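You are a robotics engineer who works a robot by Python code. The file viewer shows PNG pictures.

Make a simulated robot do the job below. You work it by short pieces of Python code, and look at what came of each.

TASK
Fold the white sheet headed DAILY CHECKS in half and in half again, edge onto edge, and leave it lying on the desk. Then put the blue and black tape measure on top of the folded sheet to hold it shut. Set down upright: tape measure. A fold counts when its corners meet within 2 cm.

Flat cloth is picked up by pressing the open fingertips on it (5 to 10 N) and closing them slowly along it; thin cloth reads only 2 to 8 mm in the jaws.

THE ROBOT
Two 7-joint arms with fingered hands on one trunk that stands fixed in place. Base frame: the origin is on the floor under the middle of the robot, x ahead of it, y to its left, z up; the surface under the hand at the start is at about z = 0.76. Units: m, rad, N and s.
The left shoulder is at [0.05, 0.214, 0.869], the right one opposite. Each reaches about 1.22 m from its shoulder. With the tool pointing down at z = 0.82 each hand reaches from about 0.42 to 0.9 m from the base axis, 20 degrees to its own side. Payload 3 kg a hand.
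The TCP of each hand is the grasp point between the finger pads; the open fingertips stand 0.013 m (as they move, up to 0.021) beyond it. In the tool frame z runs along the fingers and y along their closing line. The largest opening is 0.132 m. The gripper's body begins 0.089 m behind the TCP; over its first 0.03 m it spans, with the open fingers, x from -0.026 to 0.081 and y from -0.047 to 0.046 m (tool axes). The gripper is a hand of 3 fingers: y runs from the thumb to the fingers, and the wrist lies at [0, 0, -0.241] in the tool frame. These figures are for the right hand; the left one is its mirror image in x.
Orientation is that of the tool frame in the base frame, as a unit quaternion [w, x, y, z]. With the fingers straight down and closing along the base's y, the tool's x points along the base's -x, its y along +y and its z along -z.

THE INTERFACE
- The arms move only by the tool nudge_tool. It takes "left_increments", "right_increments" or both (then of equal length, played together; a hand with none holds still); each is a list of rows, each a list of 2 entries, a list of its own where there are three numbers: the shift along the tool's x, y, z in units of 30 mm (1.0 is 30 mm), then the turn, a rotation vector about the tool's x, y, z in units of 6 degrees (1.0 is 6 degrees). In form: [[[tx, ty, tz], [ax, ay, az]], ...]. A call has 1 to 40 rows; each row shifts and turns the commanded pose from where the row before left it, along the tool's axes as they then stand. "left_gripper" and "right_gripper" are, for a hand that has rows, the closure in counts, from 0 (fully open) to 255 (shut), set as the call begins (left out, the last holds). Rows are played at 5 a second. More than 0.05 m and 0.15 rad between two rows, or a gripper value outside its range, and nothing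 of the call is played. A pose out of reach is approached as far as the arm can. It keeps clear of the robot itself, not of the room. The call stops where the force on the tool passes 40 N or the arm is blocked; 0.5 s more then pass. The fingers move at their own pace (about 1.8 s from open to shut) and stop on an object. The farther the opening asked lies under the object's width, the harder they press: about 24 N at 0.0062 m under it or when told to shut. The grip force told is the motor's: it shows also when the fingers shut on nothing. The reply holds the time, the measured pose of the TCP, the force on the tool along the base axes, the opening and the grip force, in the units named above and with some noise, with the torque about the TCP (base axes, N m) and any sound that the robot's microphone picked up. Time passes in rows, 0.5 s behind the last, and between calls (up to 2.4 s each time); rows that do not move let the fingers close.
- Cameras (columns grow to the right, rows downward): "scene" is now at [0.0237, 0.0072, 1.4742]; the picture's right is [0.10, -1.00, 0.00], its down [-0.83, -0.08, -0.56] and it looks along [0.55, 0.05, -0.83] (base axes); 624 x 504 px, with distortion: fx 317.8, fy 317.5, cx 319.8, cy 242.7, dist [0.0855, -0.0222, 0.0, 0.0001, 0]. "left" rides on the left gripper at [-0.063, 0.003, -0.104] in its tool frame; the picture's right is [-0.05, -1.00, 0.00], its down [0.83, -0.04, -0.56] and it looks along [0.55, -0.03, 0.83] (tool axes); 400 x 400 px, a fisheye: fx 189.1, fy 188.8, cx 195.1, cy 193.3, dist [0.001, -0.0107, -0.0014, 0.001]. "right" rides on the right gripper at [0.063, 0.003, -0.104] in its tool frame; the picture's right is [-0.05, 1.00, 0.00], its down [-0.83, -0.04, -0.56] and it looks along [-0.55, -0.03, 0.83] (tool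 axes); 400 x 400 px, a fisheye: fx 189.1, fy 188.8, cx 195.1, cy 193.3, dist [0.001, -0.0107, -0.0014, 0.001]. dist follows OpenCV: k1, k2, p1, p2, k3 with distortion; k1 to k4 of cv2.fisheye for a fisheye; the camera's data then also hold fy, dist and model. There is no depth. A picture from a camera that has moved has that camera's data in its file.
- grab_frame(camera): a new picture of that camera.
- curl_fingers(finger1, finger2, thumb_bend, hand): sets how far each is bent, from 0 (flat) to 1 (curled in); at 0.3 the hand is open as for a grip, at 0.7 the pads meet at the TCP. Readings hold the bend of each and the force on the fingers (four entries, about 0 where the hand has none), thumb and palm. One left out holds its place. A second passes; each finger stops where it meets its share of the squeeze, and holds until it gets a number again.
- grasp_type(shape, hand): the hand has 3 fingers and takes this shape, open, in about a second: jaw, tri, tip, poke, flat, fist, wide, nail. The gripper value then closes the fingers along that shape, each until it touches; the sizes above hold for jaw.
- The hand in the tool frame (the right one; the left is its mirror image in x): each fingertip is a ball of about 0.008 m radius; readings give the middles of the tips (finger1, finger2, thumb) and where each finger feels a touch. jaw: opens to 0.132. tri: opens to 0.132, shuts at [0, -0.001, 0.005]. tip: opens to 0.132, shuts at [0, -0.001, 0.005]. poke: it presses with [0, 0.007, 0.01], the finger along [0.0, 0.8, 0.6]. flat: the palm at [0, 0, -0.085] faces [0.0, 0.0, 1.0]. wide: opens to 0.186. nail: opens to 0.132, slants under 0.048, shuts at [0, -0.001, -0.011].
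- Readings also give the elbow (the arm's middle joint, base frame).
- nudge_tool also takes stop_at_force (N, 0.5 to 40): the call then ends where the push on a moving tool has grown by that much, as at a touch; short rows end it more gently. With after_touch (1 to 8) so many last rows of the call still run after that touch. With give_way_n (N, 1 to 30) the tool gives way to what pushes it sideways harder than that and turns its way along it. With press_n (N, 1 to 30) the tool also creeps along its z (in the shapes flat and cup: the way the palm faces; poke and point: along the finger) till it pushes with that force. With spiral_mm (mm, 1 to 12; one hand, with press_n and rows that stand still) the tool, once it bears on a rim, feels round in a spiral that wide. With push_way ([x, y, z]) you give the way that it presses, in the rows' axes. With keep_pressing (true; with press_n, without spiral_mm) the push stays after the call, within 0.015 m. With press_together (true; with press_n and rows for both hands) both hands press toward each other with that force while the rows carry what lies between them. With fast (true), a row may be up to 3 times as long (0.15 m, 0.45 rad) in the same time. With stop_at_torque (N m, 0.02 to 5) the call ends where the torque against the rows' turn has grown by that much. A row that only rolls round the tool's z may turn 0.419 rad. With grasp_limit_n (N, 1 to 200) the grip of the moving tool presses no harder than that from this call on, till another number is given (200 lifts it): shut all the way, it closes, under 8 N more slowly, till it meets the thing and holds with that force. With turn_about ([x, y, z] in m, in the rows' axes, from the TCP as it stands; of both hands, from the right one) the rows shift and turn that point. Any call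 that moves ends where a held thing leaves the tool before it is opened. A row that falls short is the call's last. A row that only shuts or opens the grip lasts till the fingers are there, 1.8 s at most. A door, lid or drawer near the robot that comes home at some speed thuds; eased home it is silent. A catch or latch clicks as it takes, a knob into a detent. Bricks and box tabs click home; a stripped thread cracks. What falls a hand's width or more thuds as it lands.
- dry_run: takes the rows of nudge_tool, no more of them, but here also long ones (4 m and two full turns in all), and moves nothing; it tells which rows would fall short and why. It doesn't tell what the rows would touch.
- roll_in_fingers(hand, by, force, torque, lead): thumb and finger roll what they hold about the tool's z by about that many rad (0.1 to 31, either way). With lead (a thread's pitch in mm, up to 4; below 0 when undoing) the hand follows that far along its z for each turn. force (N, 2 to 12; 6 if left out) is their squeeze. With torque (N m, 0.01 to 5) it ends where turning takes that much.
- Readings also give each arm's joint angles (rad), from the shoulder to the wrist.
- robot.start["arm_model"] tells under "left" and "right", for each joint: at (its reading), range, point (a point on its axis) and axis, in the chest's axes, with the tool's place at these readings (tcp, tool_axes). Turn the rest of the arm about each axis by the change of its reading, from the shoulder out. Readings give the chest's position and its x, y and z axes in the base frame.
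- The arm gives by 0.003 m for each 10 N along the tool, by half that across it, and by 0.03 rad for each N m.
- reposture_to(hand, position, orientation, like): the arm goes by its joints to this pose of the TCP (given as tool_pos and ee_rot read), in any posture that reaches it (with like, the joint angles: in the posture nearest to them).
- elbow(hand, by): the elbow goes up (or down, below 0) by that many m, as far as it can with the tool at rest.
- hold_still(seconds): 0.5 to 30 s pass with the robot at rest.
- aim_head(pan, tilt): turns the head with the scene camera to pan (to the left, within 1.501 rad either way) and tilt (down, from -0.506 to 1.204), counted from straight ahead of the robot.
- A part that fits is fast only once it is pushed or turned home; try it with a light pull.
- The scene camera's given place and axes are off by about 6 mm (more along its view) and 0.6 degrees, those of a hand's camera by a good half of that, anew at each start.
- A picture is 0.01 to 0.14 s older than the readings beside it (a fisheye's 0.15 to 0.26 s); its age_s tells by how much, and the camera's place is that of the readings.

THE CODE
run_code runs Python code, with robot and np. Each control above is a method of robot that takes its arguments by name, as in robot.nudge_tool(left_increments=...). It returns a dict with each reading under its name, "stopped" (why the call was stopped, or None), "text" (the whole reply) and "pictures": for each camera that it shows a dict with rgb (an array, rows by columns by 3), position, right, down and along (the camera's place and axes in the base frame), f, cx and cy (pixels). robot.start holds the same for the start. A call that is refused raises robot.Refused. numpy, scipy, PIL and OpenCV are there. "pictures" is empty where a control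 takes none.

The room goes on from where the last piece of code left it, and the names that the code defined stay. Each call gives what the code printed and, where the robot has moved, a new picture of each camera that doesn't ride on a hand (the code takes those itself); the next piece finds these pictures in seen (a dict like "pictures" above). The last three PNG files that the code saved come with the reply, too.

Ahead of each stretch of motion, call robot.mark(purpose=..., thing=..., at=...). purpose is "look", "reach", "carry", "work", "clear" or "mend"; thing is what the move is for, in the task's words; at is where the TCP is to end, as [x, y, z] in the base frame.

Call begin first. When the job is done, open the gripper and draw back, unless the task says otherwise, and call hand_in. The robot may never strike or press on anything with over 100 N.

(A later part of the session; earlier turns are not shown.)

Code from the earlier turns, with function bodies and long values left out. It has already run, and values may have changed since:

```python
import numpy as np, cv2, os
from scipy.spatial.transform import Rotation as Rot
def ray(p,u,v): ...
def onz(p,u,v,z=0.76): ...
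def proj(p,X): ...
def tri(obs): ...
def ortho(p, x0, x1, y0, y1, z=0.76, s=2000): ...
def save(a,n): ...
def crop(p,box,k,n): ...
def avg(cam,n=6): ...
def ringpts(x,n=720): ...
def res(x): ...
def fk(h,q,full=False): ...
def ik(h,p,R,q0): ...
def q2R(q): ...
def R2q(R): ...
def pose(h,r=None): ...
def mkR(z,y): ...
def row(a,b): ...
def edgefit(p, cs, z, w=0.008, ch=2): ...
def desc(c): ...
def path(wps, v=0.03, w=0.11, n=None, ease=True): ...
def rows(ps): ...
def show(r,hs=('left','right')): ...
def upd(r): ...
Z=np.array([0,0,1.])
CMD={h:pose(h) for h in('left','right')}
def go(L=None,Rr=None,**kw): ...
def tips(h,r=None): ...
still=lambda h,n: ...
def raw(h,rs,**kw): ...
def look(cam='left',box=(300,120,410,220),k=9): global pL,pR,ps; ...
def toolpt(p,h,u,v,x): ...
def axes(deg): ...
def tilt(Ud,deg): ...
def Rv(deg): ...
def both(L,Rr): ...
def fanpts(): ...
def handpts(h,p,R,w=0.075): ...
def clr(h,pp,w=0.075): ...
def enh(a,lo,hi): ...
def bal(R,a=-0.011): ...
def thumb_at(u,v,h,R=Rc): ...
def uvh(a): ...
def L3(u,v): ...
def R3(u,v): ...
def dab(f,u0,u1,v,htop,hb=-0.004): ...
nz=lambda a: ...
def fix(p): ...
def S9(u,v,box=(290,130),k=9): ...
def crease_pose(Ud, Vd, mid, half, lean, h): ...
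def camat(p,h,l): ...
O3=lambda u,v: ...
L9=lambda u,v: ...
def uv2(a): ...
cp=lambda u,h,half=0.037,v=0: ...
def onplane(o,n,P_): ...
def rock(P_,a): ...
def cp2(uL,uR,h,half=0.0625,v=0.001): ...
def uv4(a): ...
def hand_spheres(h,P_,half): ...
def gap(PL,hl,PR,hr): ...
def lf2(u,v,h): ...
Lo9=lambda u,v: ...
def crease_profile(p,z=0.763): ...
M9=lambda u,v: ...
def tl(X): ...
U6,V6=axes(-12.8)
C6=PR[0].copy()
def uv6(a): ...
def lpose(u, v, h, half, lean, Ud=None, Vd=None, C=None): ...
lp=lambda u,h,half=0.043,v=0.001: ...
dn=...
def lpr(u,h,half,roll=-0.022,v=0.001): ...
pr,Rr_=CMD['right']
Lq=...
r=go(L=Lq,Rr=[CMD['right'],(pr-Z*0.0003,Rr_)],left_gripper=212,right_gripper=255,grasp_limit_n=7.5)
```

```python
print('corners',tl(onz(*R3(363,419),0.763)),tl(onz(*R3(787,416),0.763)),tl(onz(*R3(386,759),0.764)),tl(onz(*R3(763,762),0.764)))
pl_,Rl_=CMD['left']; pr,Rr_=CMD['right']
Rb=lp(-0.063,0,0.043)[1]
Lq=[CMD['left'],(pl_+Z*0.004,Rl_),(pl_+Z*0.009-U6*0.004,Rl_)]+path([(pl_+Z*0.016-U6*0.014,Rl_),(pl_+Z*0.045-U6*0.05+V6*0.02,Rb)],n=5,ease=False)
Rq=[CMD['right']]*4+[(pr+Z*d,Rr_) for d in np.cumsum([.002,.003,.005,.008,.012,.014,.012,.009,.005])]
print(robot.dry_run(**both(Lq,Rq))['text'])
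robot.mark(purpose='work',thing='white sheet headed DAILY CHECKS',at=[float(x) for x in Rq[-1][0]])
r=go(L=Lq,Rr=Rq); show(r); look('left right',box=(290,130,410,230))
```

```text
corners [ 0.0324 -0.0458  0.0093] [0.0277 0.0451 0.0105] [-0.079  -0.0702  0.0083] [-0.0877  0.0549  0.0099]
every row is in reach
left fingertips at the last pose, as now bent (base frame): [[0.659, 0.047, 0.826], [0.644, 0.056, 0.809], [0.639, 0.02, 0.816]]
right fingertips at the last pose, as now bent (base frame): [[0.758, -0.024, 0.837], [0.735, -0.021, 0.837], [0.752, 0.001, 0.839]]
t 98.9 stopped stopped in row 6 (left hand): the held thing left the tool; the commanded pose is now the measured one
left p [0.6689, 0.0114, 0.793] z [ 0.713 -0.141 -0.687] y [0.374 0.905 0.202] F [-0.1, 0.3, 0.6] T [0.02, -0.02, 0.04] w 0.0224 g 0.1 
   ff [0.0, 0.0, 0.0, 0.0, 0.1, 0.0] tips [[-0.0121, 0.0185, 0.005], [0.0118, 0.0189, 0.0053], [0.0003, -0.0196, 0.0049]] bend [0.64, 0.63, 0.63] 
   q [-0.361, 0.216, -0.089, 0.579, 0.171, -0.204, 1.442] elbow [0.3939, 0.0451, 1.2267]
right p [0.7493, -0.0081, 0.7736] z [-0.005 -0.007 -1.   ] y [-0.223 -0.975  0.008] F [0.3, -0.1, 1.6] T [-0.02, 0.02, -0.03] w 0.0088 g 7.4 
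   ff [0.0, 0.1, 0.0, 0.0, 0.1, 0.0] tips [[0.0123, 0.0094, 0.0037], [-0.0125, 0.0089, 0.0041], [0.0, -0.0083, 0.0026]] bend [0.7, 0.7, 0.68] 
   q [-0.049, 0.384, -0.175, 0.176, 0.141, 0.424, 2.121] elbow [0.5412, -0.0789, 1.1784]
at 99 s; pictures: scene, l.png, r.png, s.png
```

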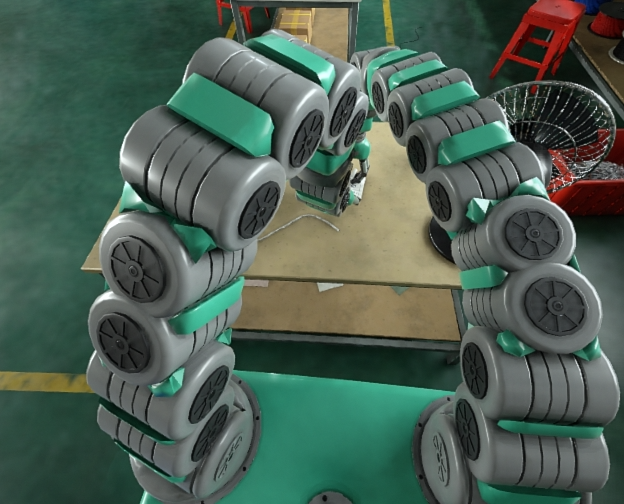

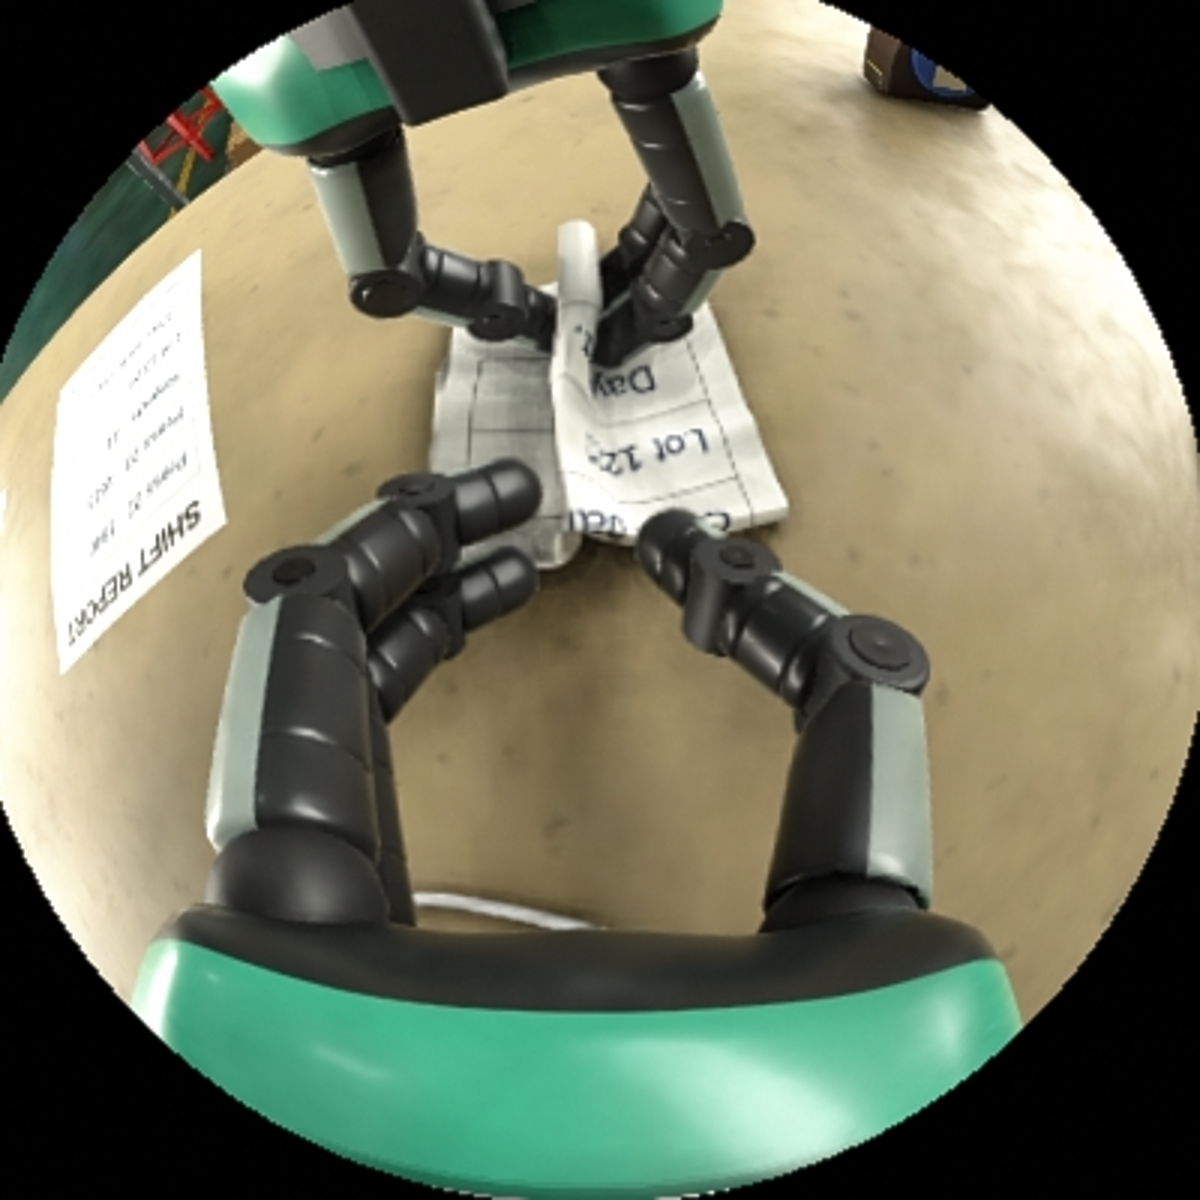

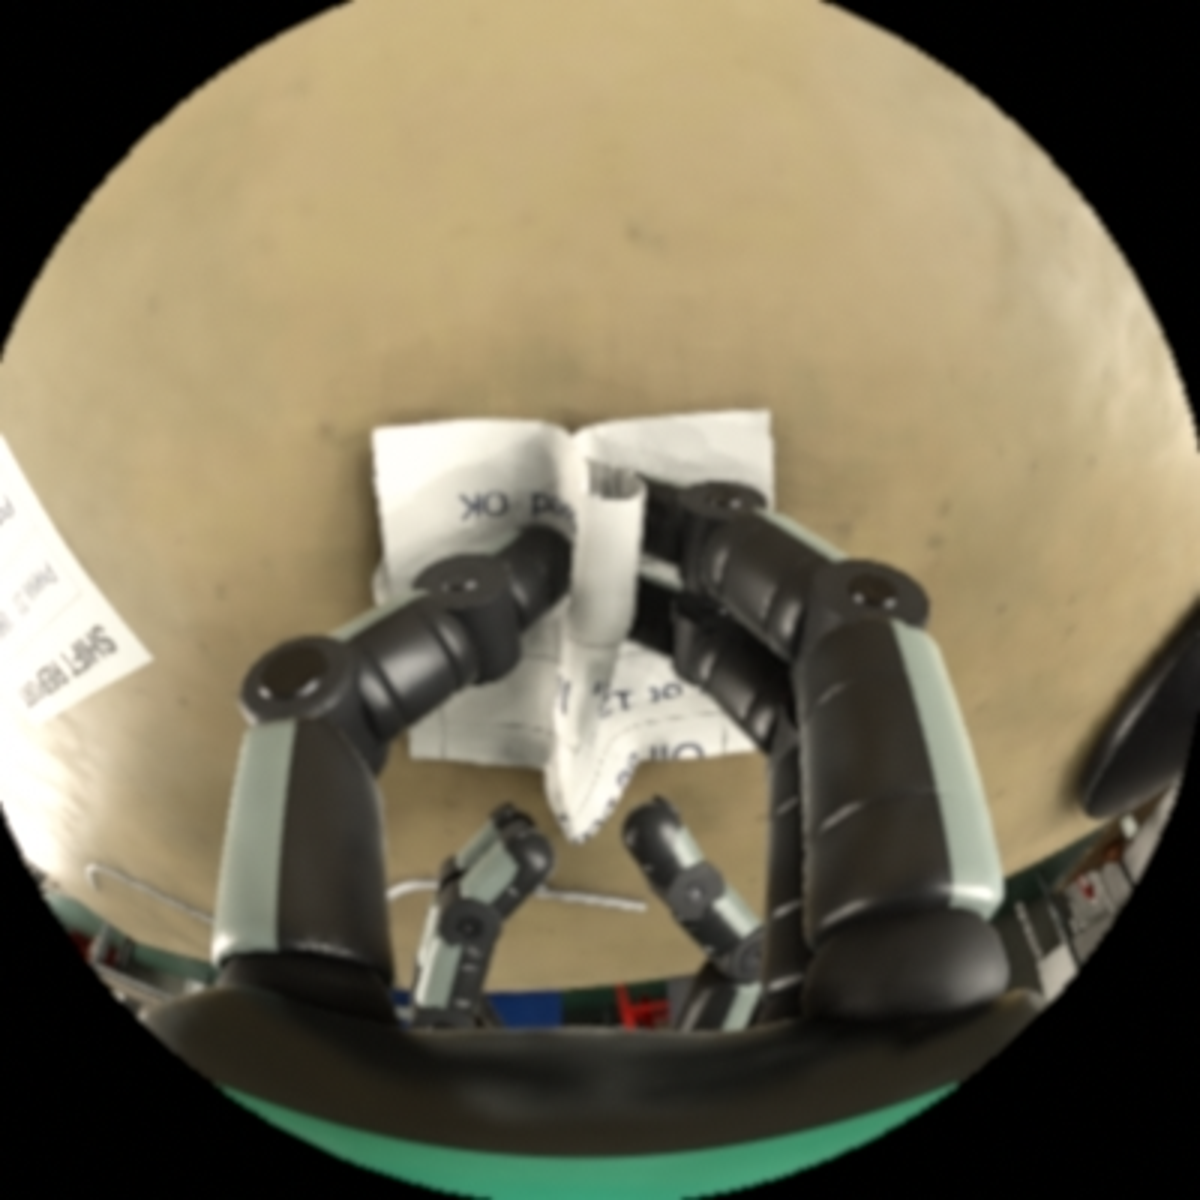

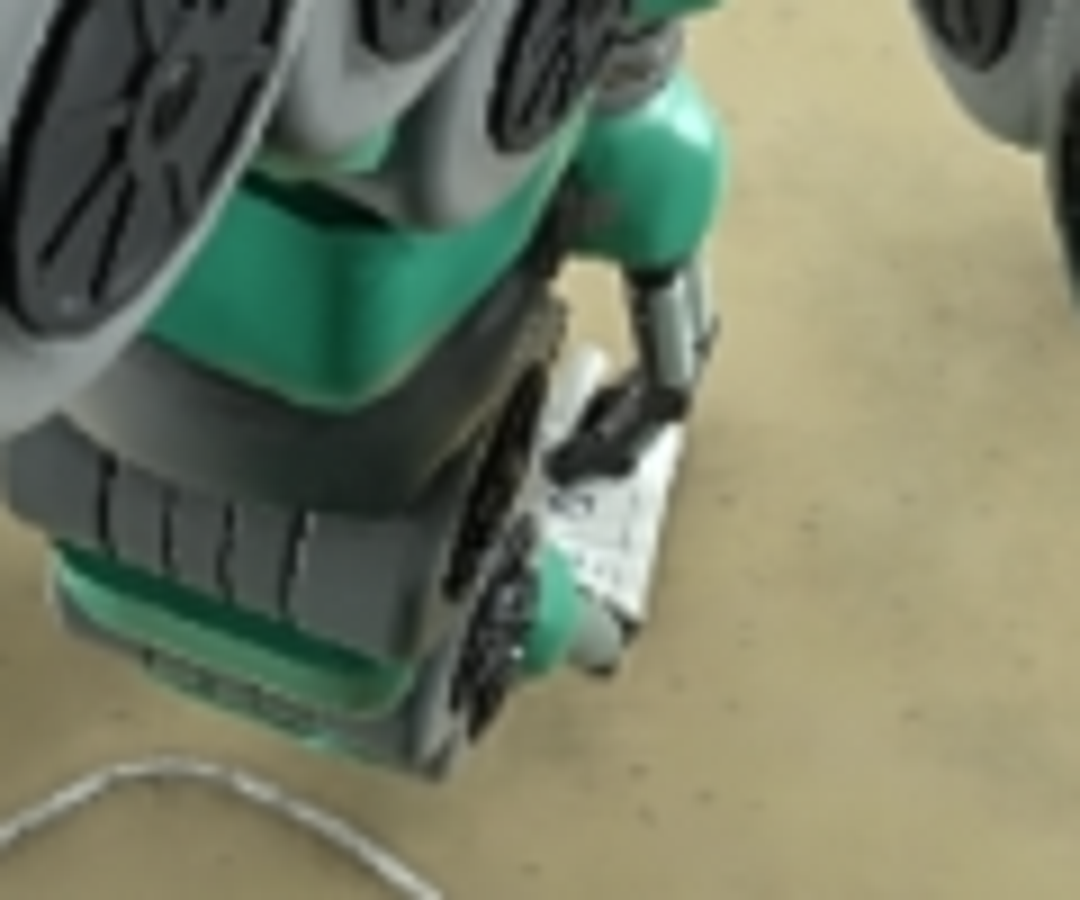

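```python
pl_,Rl_=CMD['left']; pr,Rr_=CMD['right']
Lq=path([CMD['left'],(pl_+Z*0.028-U6*0.034+V6*0.015,Rb)],n=5,ease=False)
Rq=[CMD['right']]+[(pr+Z*d,Rr_) for d in np.cumsum([.002,.003,.005,.008,.012,.014,.012,.009,.005])]
r=go(L=Lq,Rr=Rq); show(r); look('left right',box=(290,130,410,230))
```

```text
t 101.3 stopped None
left p [0.6376, 0.0328, 0.8225] z [ 0.717 -0.142 -0.683] y [0.295 0.949 0.113] F [1.3, -0.1, -1.0] T [-0.02, 0.01, 0.04] w 0.0224 g 0.0 
   ff [0.0, 0.0, 0.0, 0.1, 0.0, 0.0] tips [[-0.0121, 0.0185, 0.005], [0.0118, 0.0189, 0.0053], [0.0003, -0.0196, 0.0049]] bend [0.64, 0.63, 0.63] 
   q [-0.358, 0.176, -0.03, 0.616, 0.169, -0.222, 1.452] elbow [0.3752, 0.0799, 1.2578]
right p [0.7503, -0.0089, 0.8418] z [-0.003 -0.008 -1.   ] y [-0.223 -0.975  0.008] F [-0.3, -0.3, -0.4] T [-0.01, 0.02, -0.01] w 0.0075 g 7.2 
   ff [0.0, 0.0, 0.1, 0.0, 0.0, 0.0] tips [[0.0123, 0.0079, 0.0039], [-0.0126, 0.0072, 0.0041], [0.0, -0.0083, 0.0026]] bend [0.7, 0.7, 0.68] 
   q [-0.058, 0.36, -0.161, 0.159, 0.147, 0.471, 2.114] elbow [0.5251, -0.0817, 1.2201]
at 101 s; pictures: scene, l.png, r.png, s.png
```

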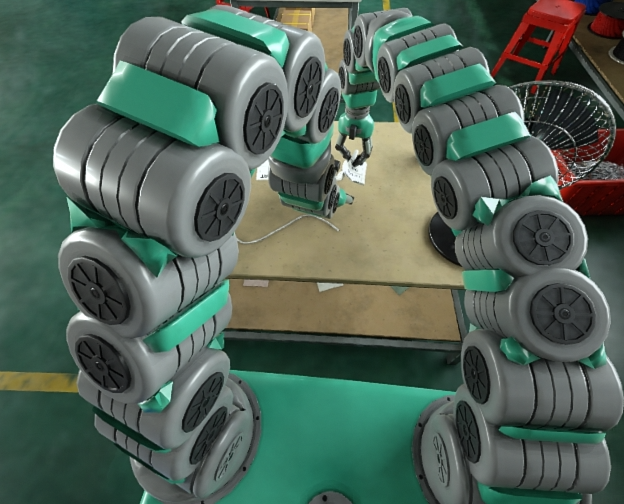

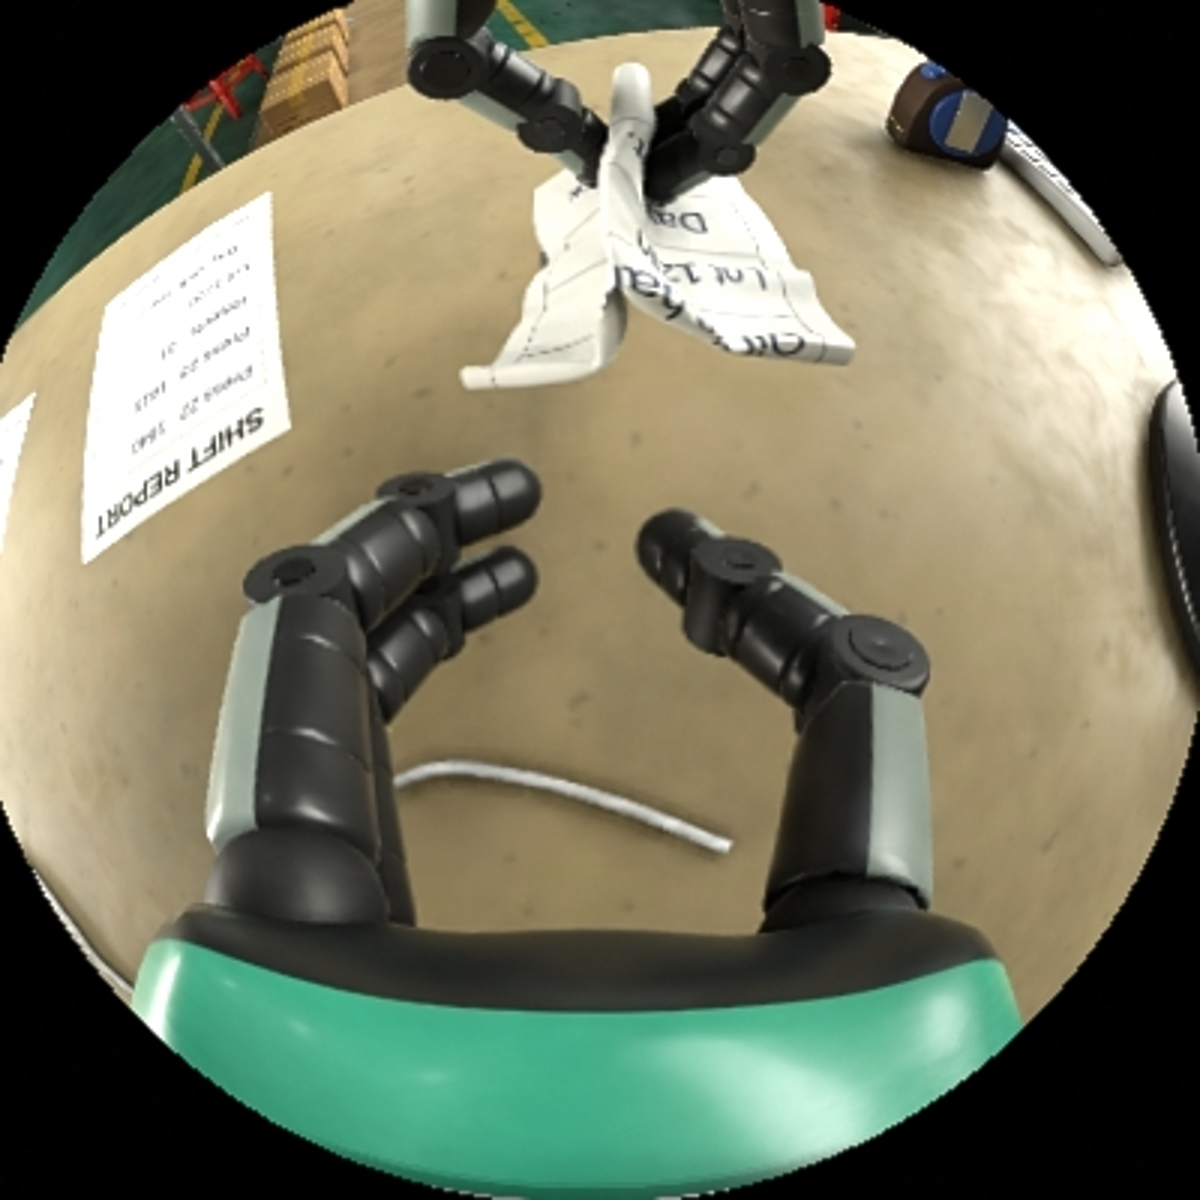

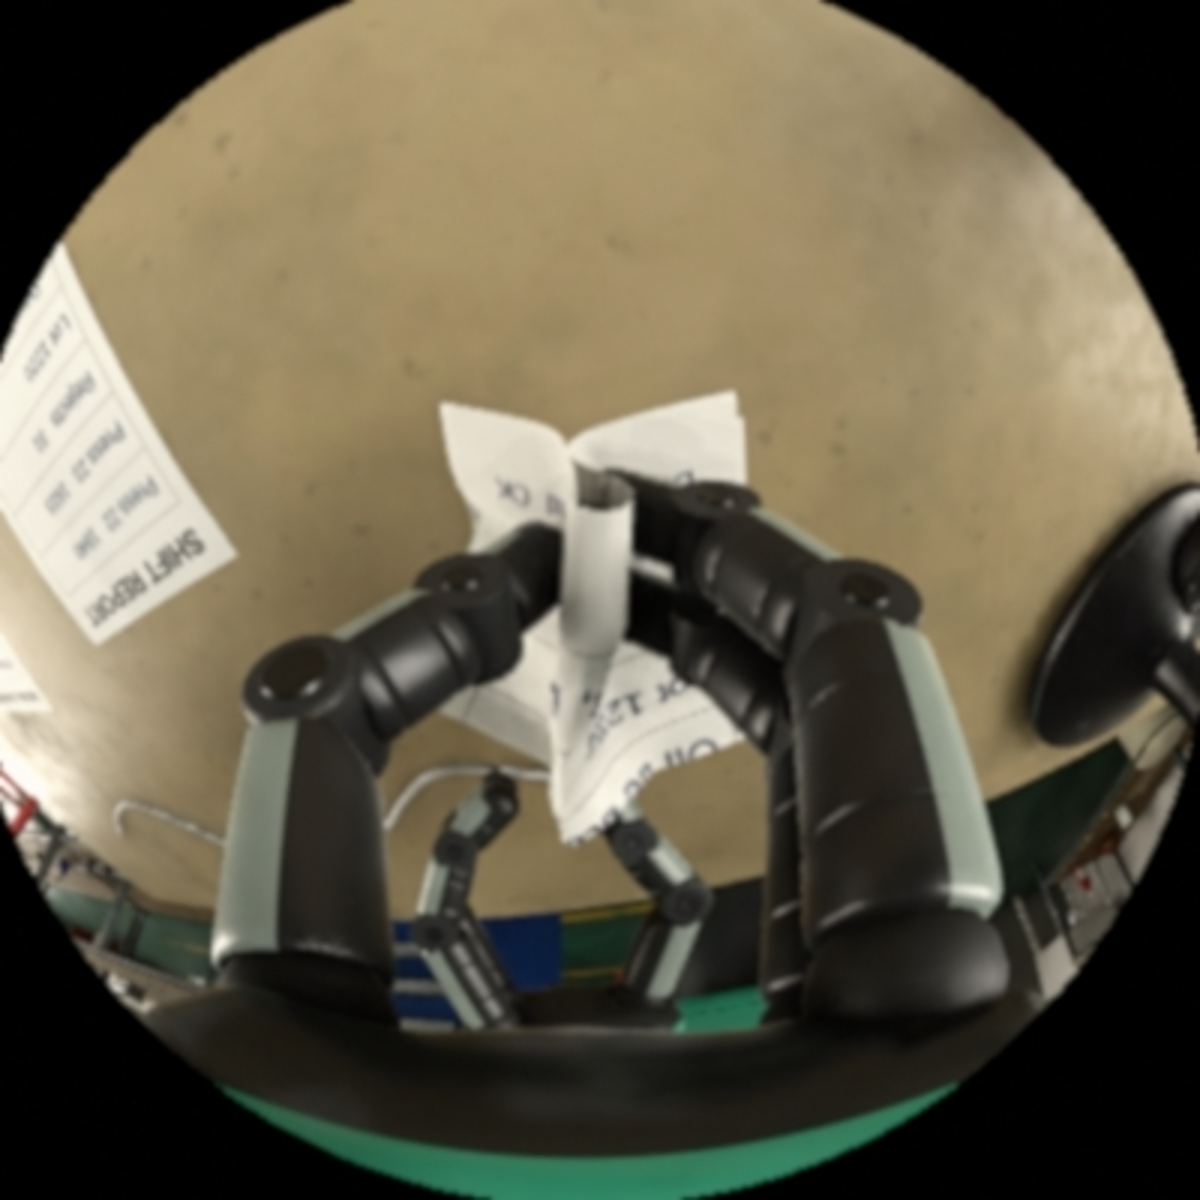

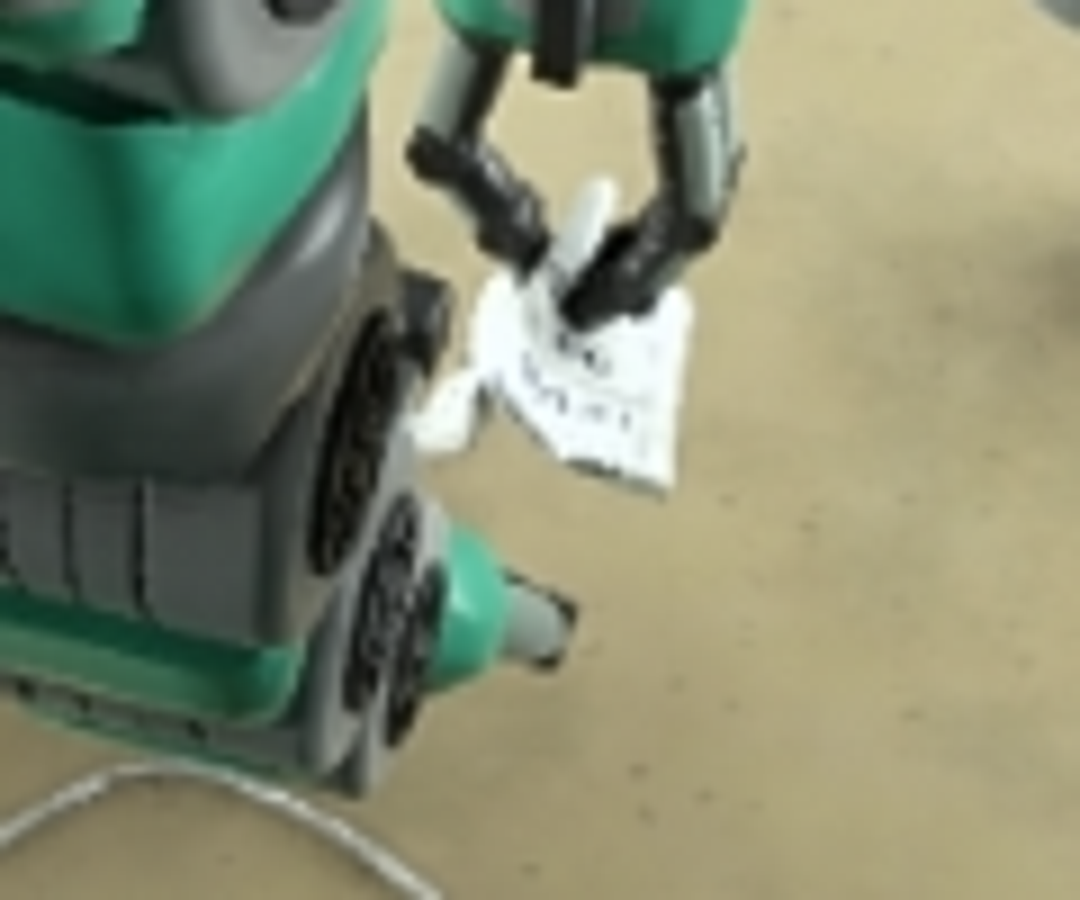

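```python
PR=pose('right'); C7=PR[0]
def uv7(a): return np.round([(a-C7)@U6,(a-C7)@V6,a[2]-C7[2]],4)
for nm,obs in dict(FR=[L3(853,355),S9(670,490)],hR=[L3(725,350),S9(565,465),R3(640,785)],peak=[L3(617,275),R3(570,843)],hL=[L3(597,368),R3(550,765),S9(462,450)],TR=[R3(736,392),L3(738,180)],TL=[R3(441,403),L3(535,190)],top=[R3(603,505),L3(630,63),S9(603,175)]).items():
    X,e=tri(obs);print(nm,uv7(X),e)
print('FL',[uv7(onplane(L3(462,378),U6,C7+U6*u)) for u in(-0.07,-0.08)])
print([uv7(t) for t in tips('right')])
```

```text
FR [-0.0697 -0.0519 -0.0159] [0.0003 0.0003]
hR [-0.0822 -0.0163 -0.0005] [0.0024 0.0048 0.0029]
peak [-0.0798  0.0075  0.0226] [0.0003 0.0003]
hL [-0.0801  0.0131 -0.0071] [0.0011 0.0015 0.0012]
TR [ 0.0271 -0.0419 -0.0352] [0.0009 0.0009]
TL [ 0.0278  0.0332 -0.0359] [0.0019 0.0019]
top [ 0.0223 -0.0036  0.0191] [0.0011 0.0011 0.0019]
FL [array([-0.07  ,  0.0461, -0.0186]), array([-0.08  ,  0.0415, -0.0044])]
[array([ 0.0123, -0.0079, -0.0038]), array([-0.0126, -0.0072, -0.004 ]), array([ 0.    ,  0.0083, -0.0027])]
at 101 s; pictures: none, as the robot has not moved
```

```python
CMD['left']=pose('left')
l=np.radians(52); Rsq=mkR(U6*np.sin(l)-Z*np.cos(l),V6)
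def sq(u,z,v=-0.001): return (C7+U6*u+V6*v+Z*z-Rsq@np.array([0,0,0.004]),Rsq)
Lq=path([CMD['left'],sq(-0.098,0.014,0.006),sq(-0.064,0.010),sq(-0.058,-0.002)],v=0.02)+[sq(-0.058,-0.009),sq(-0.058,-0.015)]
print([gap(q,0.036,PR,0.008) for q in Lq]); print(robot.dry_run(left_increments=rows(Lq+[sq(-0.058,-0.027)]))['text'])
print([uv7(q[0]) for q in Lq])
```

```text
[0.084, 0.084, 0.083, 0.072, 0.056, 0.037, 0.034, 0.033, 0.035, 0.037]
every row is in reach
left fingertips at the last pose, as now bent (base frame): [[0.707, 0.021, 0.823], [0.693, 0.024, 0.804], [0.691, -0.015, 0.814]]
[array([-0.1191,  0.0157, -0.0193]), array([-0.1184,  0.0147, -0.0139]), array([-0.1147,  0.0119,  0.0006]), array([-0.1048,  0.0074,  0.0154]), array([-0.0888,  0.0026,  0.0159]), array([-0.0685, -0.0009,  0.0129]), array([-0.0625, -0.0011,  0.0049]), array([-0.0612, -0.001 ,  0.0005]), array([-0.0612, -0.001 , -0.0065]), array([-0.0612, -0.001 , -0.0125])]
at 101 s; pictures: scene
```

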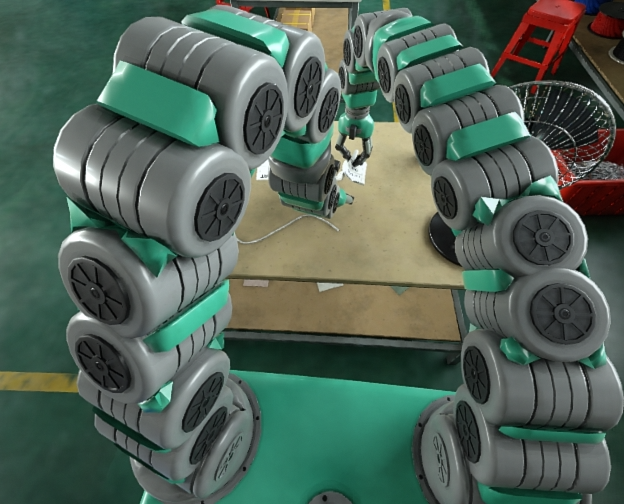

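```python
print(pose('left')[0], pose('right')[0])
print(len(Lq), Lq[0][0], Lq[-1][0])
print(CMD['left'][0], CMD['right'][0])
look('left right')
```

```text
[0.6376 0.0328 0.8225] [ 0.7503 -0.0089  0.8418]
10 [0.6376 0.0328 0.8225] [0.69044608 0.00367299 0.82926265]
[0.6376 0.0328 0.8225] [ 0.7493 -0.0081  0.8436]
at 101 s; pictures: l.png, r.png, s.png
```

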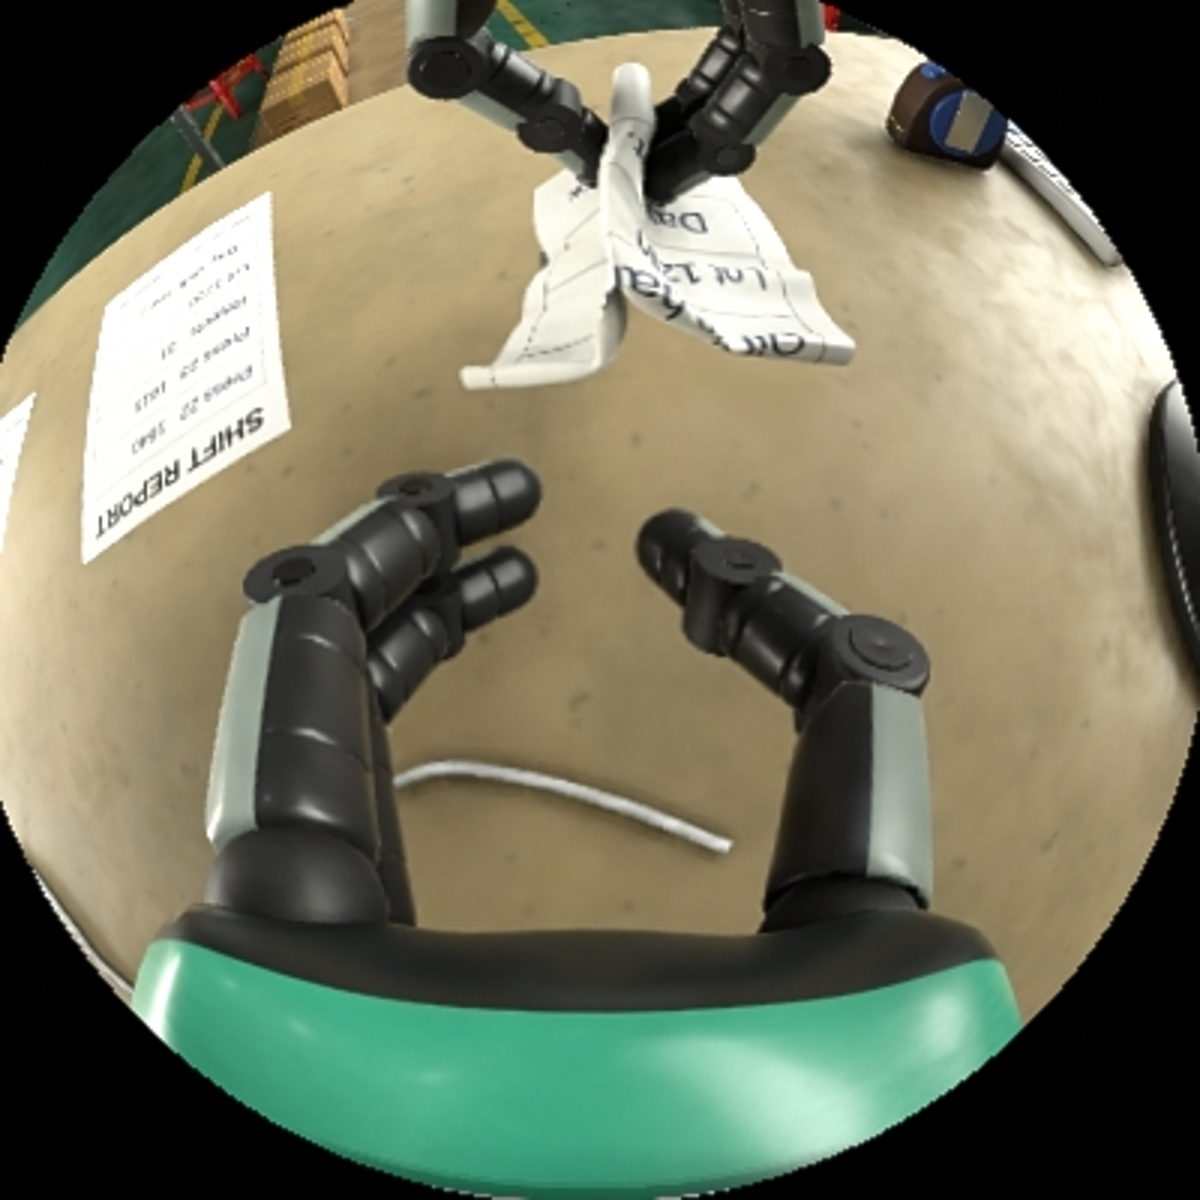

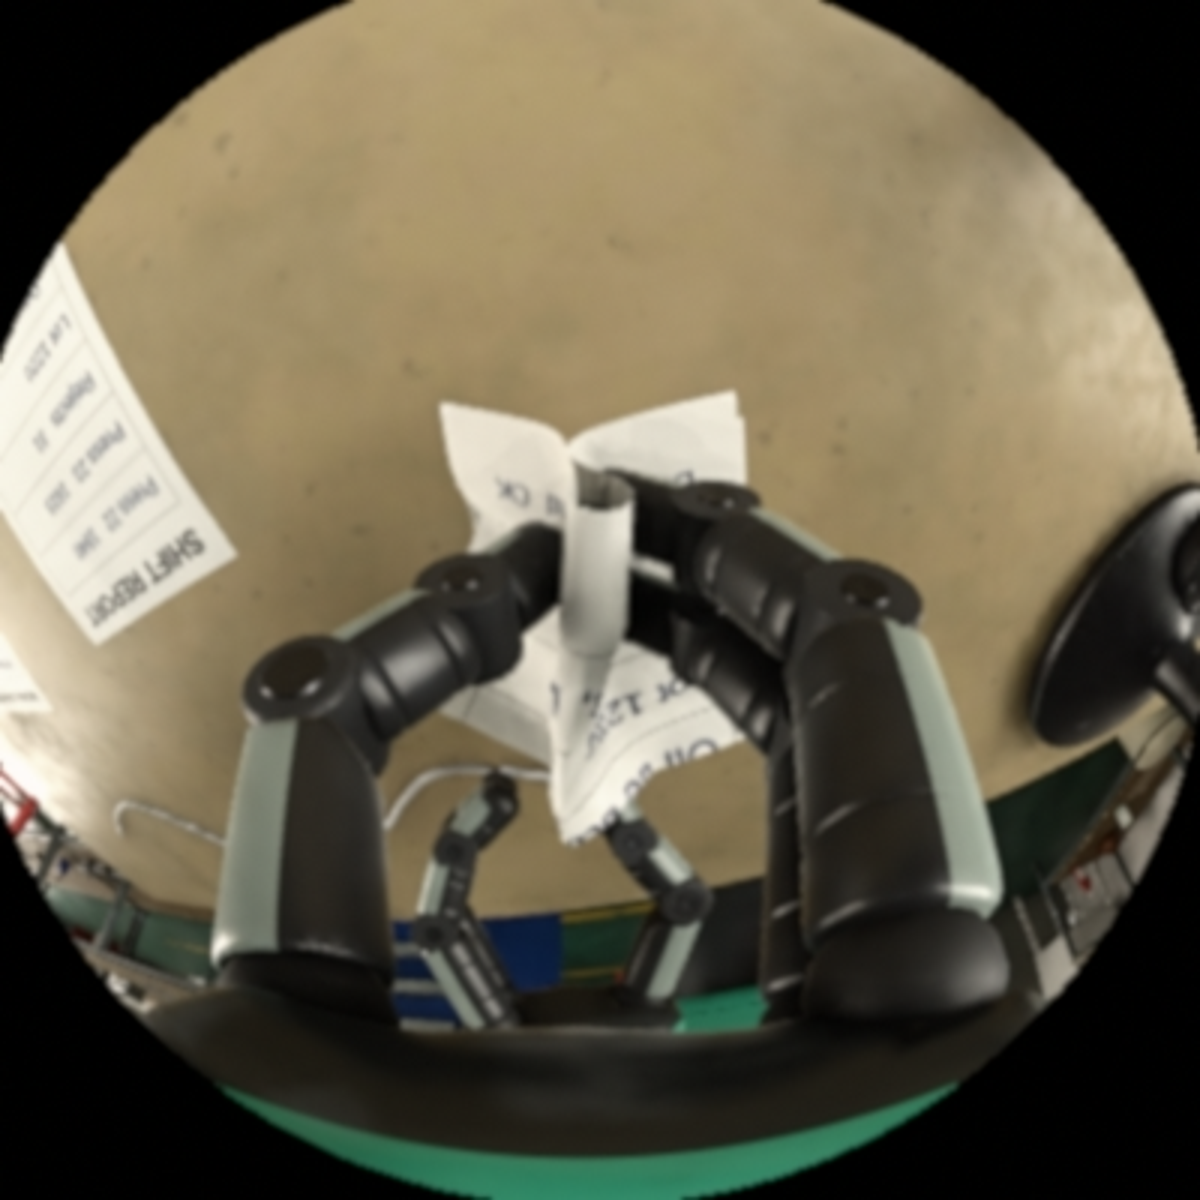

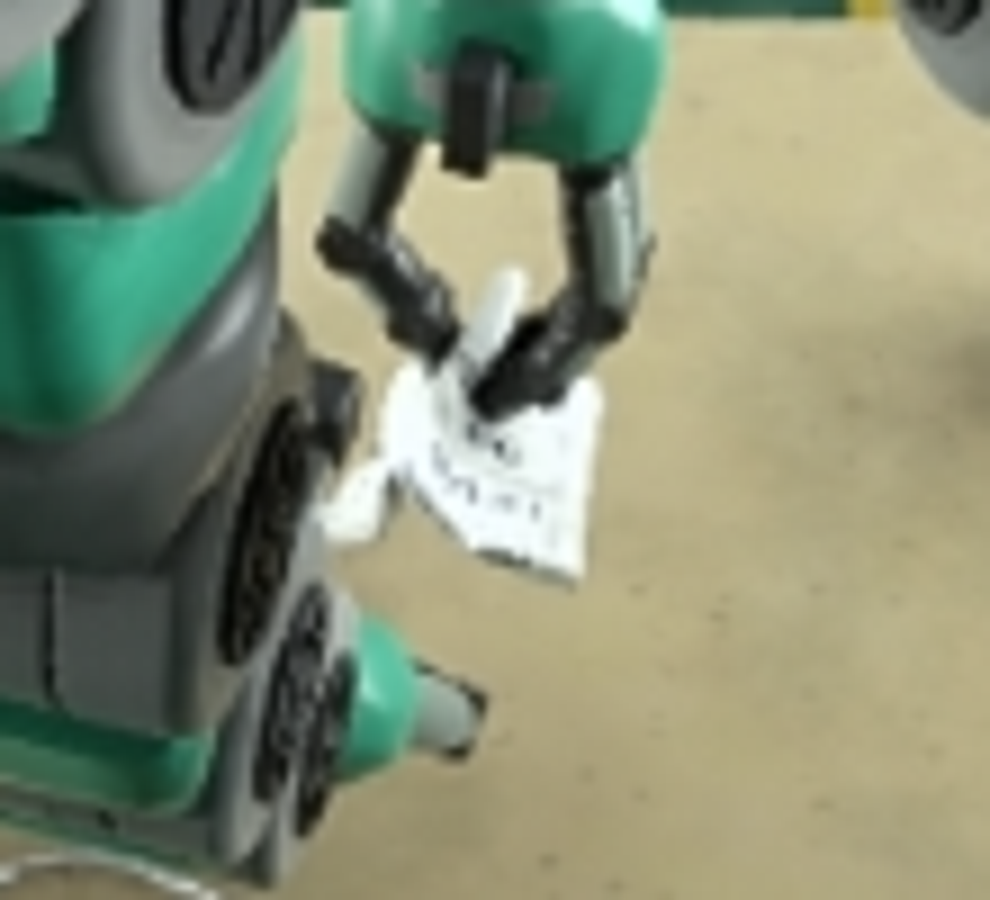

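```python
robot.mark(purpose='work',thing='white sheet DAILY CHECKS',at=[float(x) for x in Lq[-1][0]])
r=go(L=Lq,left_gripper=147); show(r)
look('left right')
```

```text
t 103.5 stopped None
left p [0.6922, 0.0057, 0.8278] z [ 0.769 -0.177 -0.615] y [ 0.221  0.975 -0.005] F [-0.5, 0.2, 0.3] T [-0.03, -0.02, -0.03] w 0.0559 g 0.1 
   ff [0.1, 0.0, 0.0, 0.0, 0.1, 0.0] tips [[-0.0124, 0.0367, 0.0047], [0.0122, 0.0362, 0.0053], [-0.0005, -0.0375, 0.0045]] bend [0.53, 0.53, 0.53] 
   q [-0.368, 0.206, 0.019, 0.578, 0.175, -0.232, 1.489] elbow [0.4027, 0.0821, 1.2413]
right p [0.7503, -0.0089, 0.8415] z [-0.003 -0.008 -1.   ] y [-0.223 -0.975  0.008] F [-0.1, 0.3, -0.5] T [0.02, 0.02, -0.02] w 0.0074 g 7.7 
   ff [0.0, 0.0, 0.1, 0.0, 0.1, 0.0] tips [[0.0123, 0.0079, 0.0039], [-0.0126, 0.0092, 0.0041], [0.0, -0.0083, 0.0026]] bend [0.7, 0.7, 0.68] 
   q [-0.058, 0.361, -0.161, 0.159, 0.147, 0.471, 2.114] elbow [0.5251, -0.0817, 1.2201]
at 104 s; pictures: scene, l.png, r.png, s.png
```

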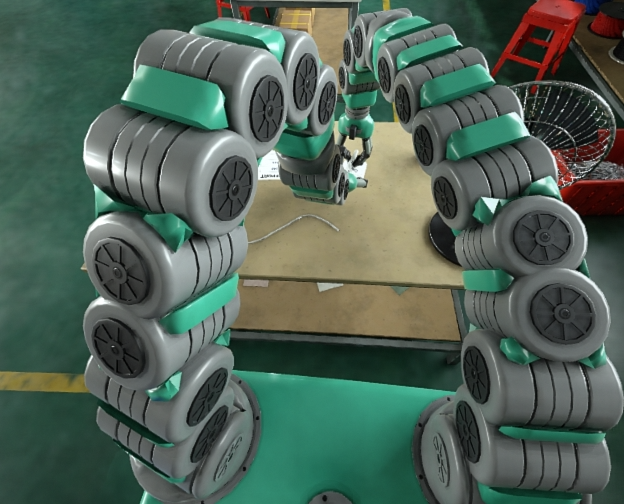

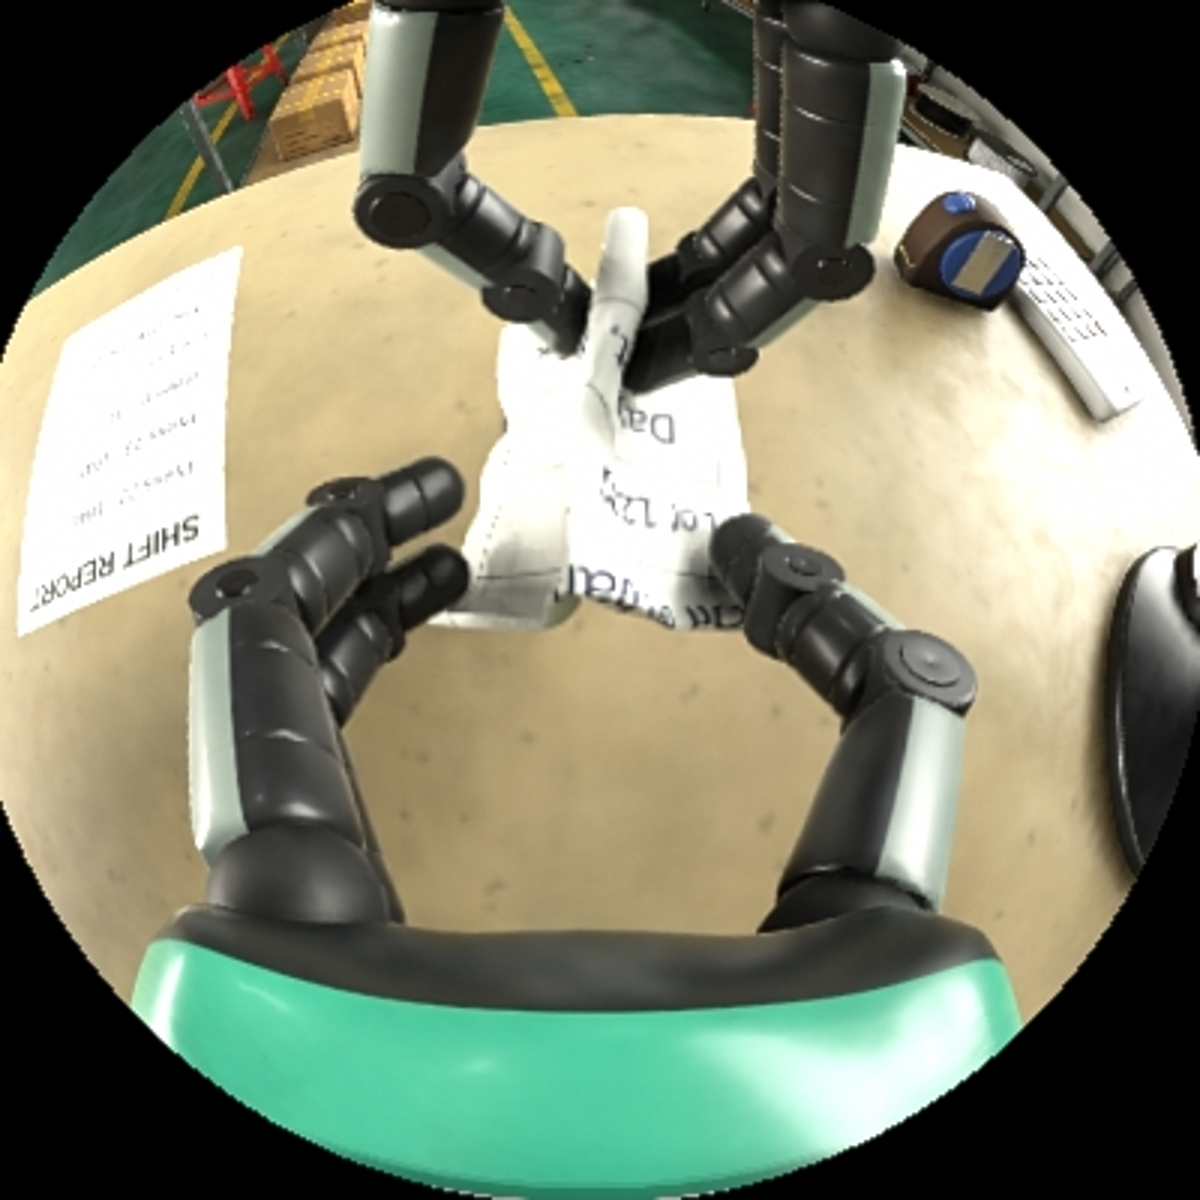

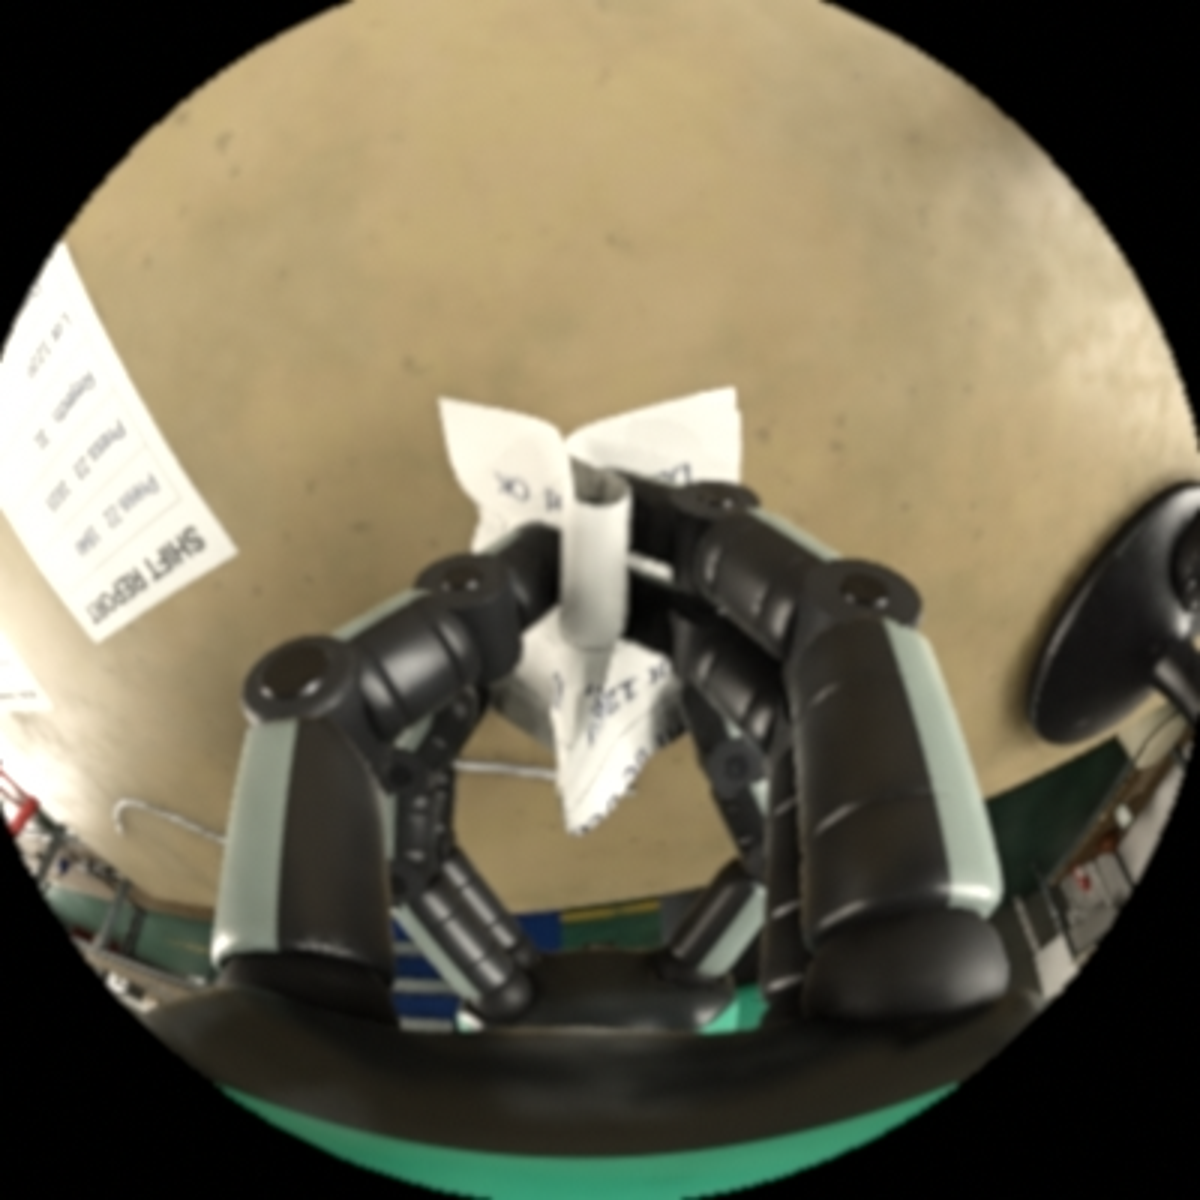

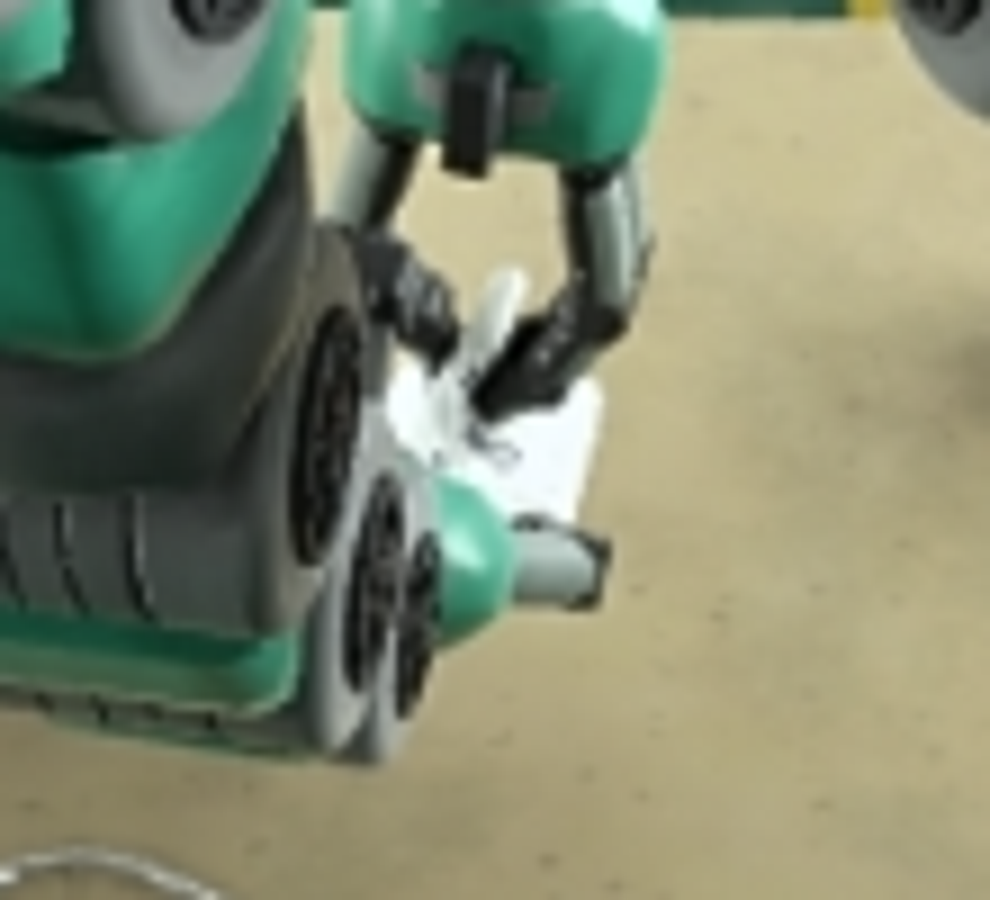

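```python
Lq2=path([CMD['left'],sq(-0.058,-0.026)],n=5,ease=False)
r=go(L=Lq2,left_gripper=243); show(r)
look('left right')
```

```text
t 105.0 stopped None
left p [0.6937, 0.0042, 0.818] z [ 0.769 -0.181 -0.613] y [ 0.226  0.974 -0.005] F [0.6, 0.0, 0.5] T [-0.01, -0.02, -0.04] w 0.0085 g 7.8 
   ff [0.1, 0.0, 0.1, 0.0, 0.0, 0.0] tips [[-0.0124, 0.0083, 0.0031], [0.0118, 0.0094, 0.0042], [-0.0004, -0.0085, 0.0016]] bend [0.7, 0.7, 0.68] 
   q [-0.372, 0.215, 0.024, 0.576, 0.175, -0.241, 1.485] elbow [0.4067, 0.0826, 1.2334]
right p [0.75, -0.0088, 0.8414] z [-0.005 -0.007 -1.   ] y [-0.223 -0.975  0.008] F [-0.3, 0.7, 0.7] T [-0.01, 0.02, -0.01] w 0.0071 g 6.9 
   ff [0.0, 0.0, 0.0, 0.0, 0.0, 0.0] tips [[0.0123, 0.0079, 0.0039], [-0.0122, 0.0079, 0.0033], [0.0, -0.0083, 0.0026]] bend [0.7, 0.7, 0.69] 
   q [-0.058, 0.361, -0.161, 0.159, 0.147, 0.471, 2.114] elbow [0.53, -0.0797, 1.2212]
at 106 s; pictures: scene, l.png, r.png, s.png
```

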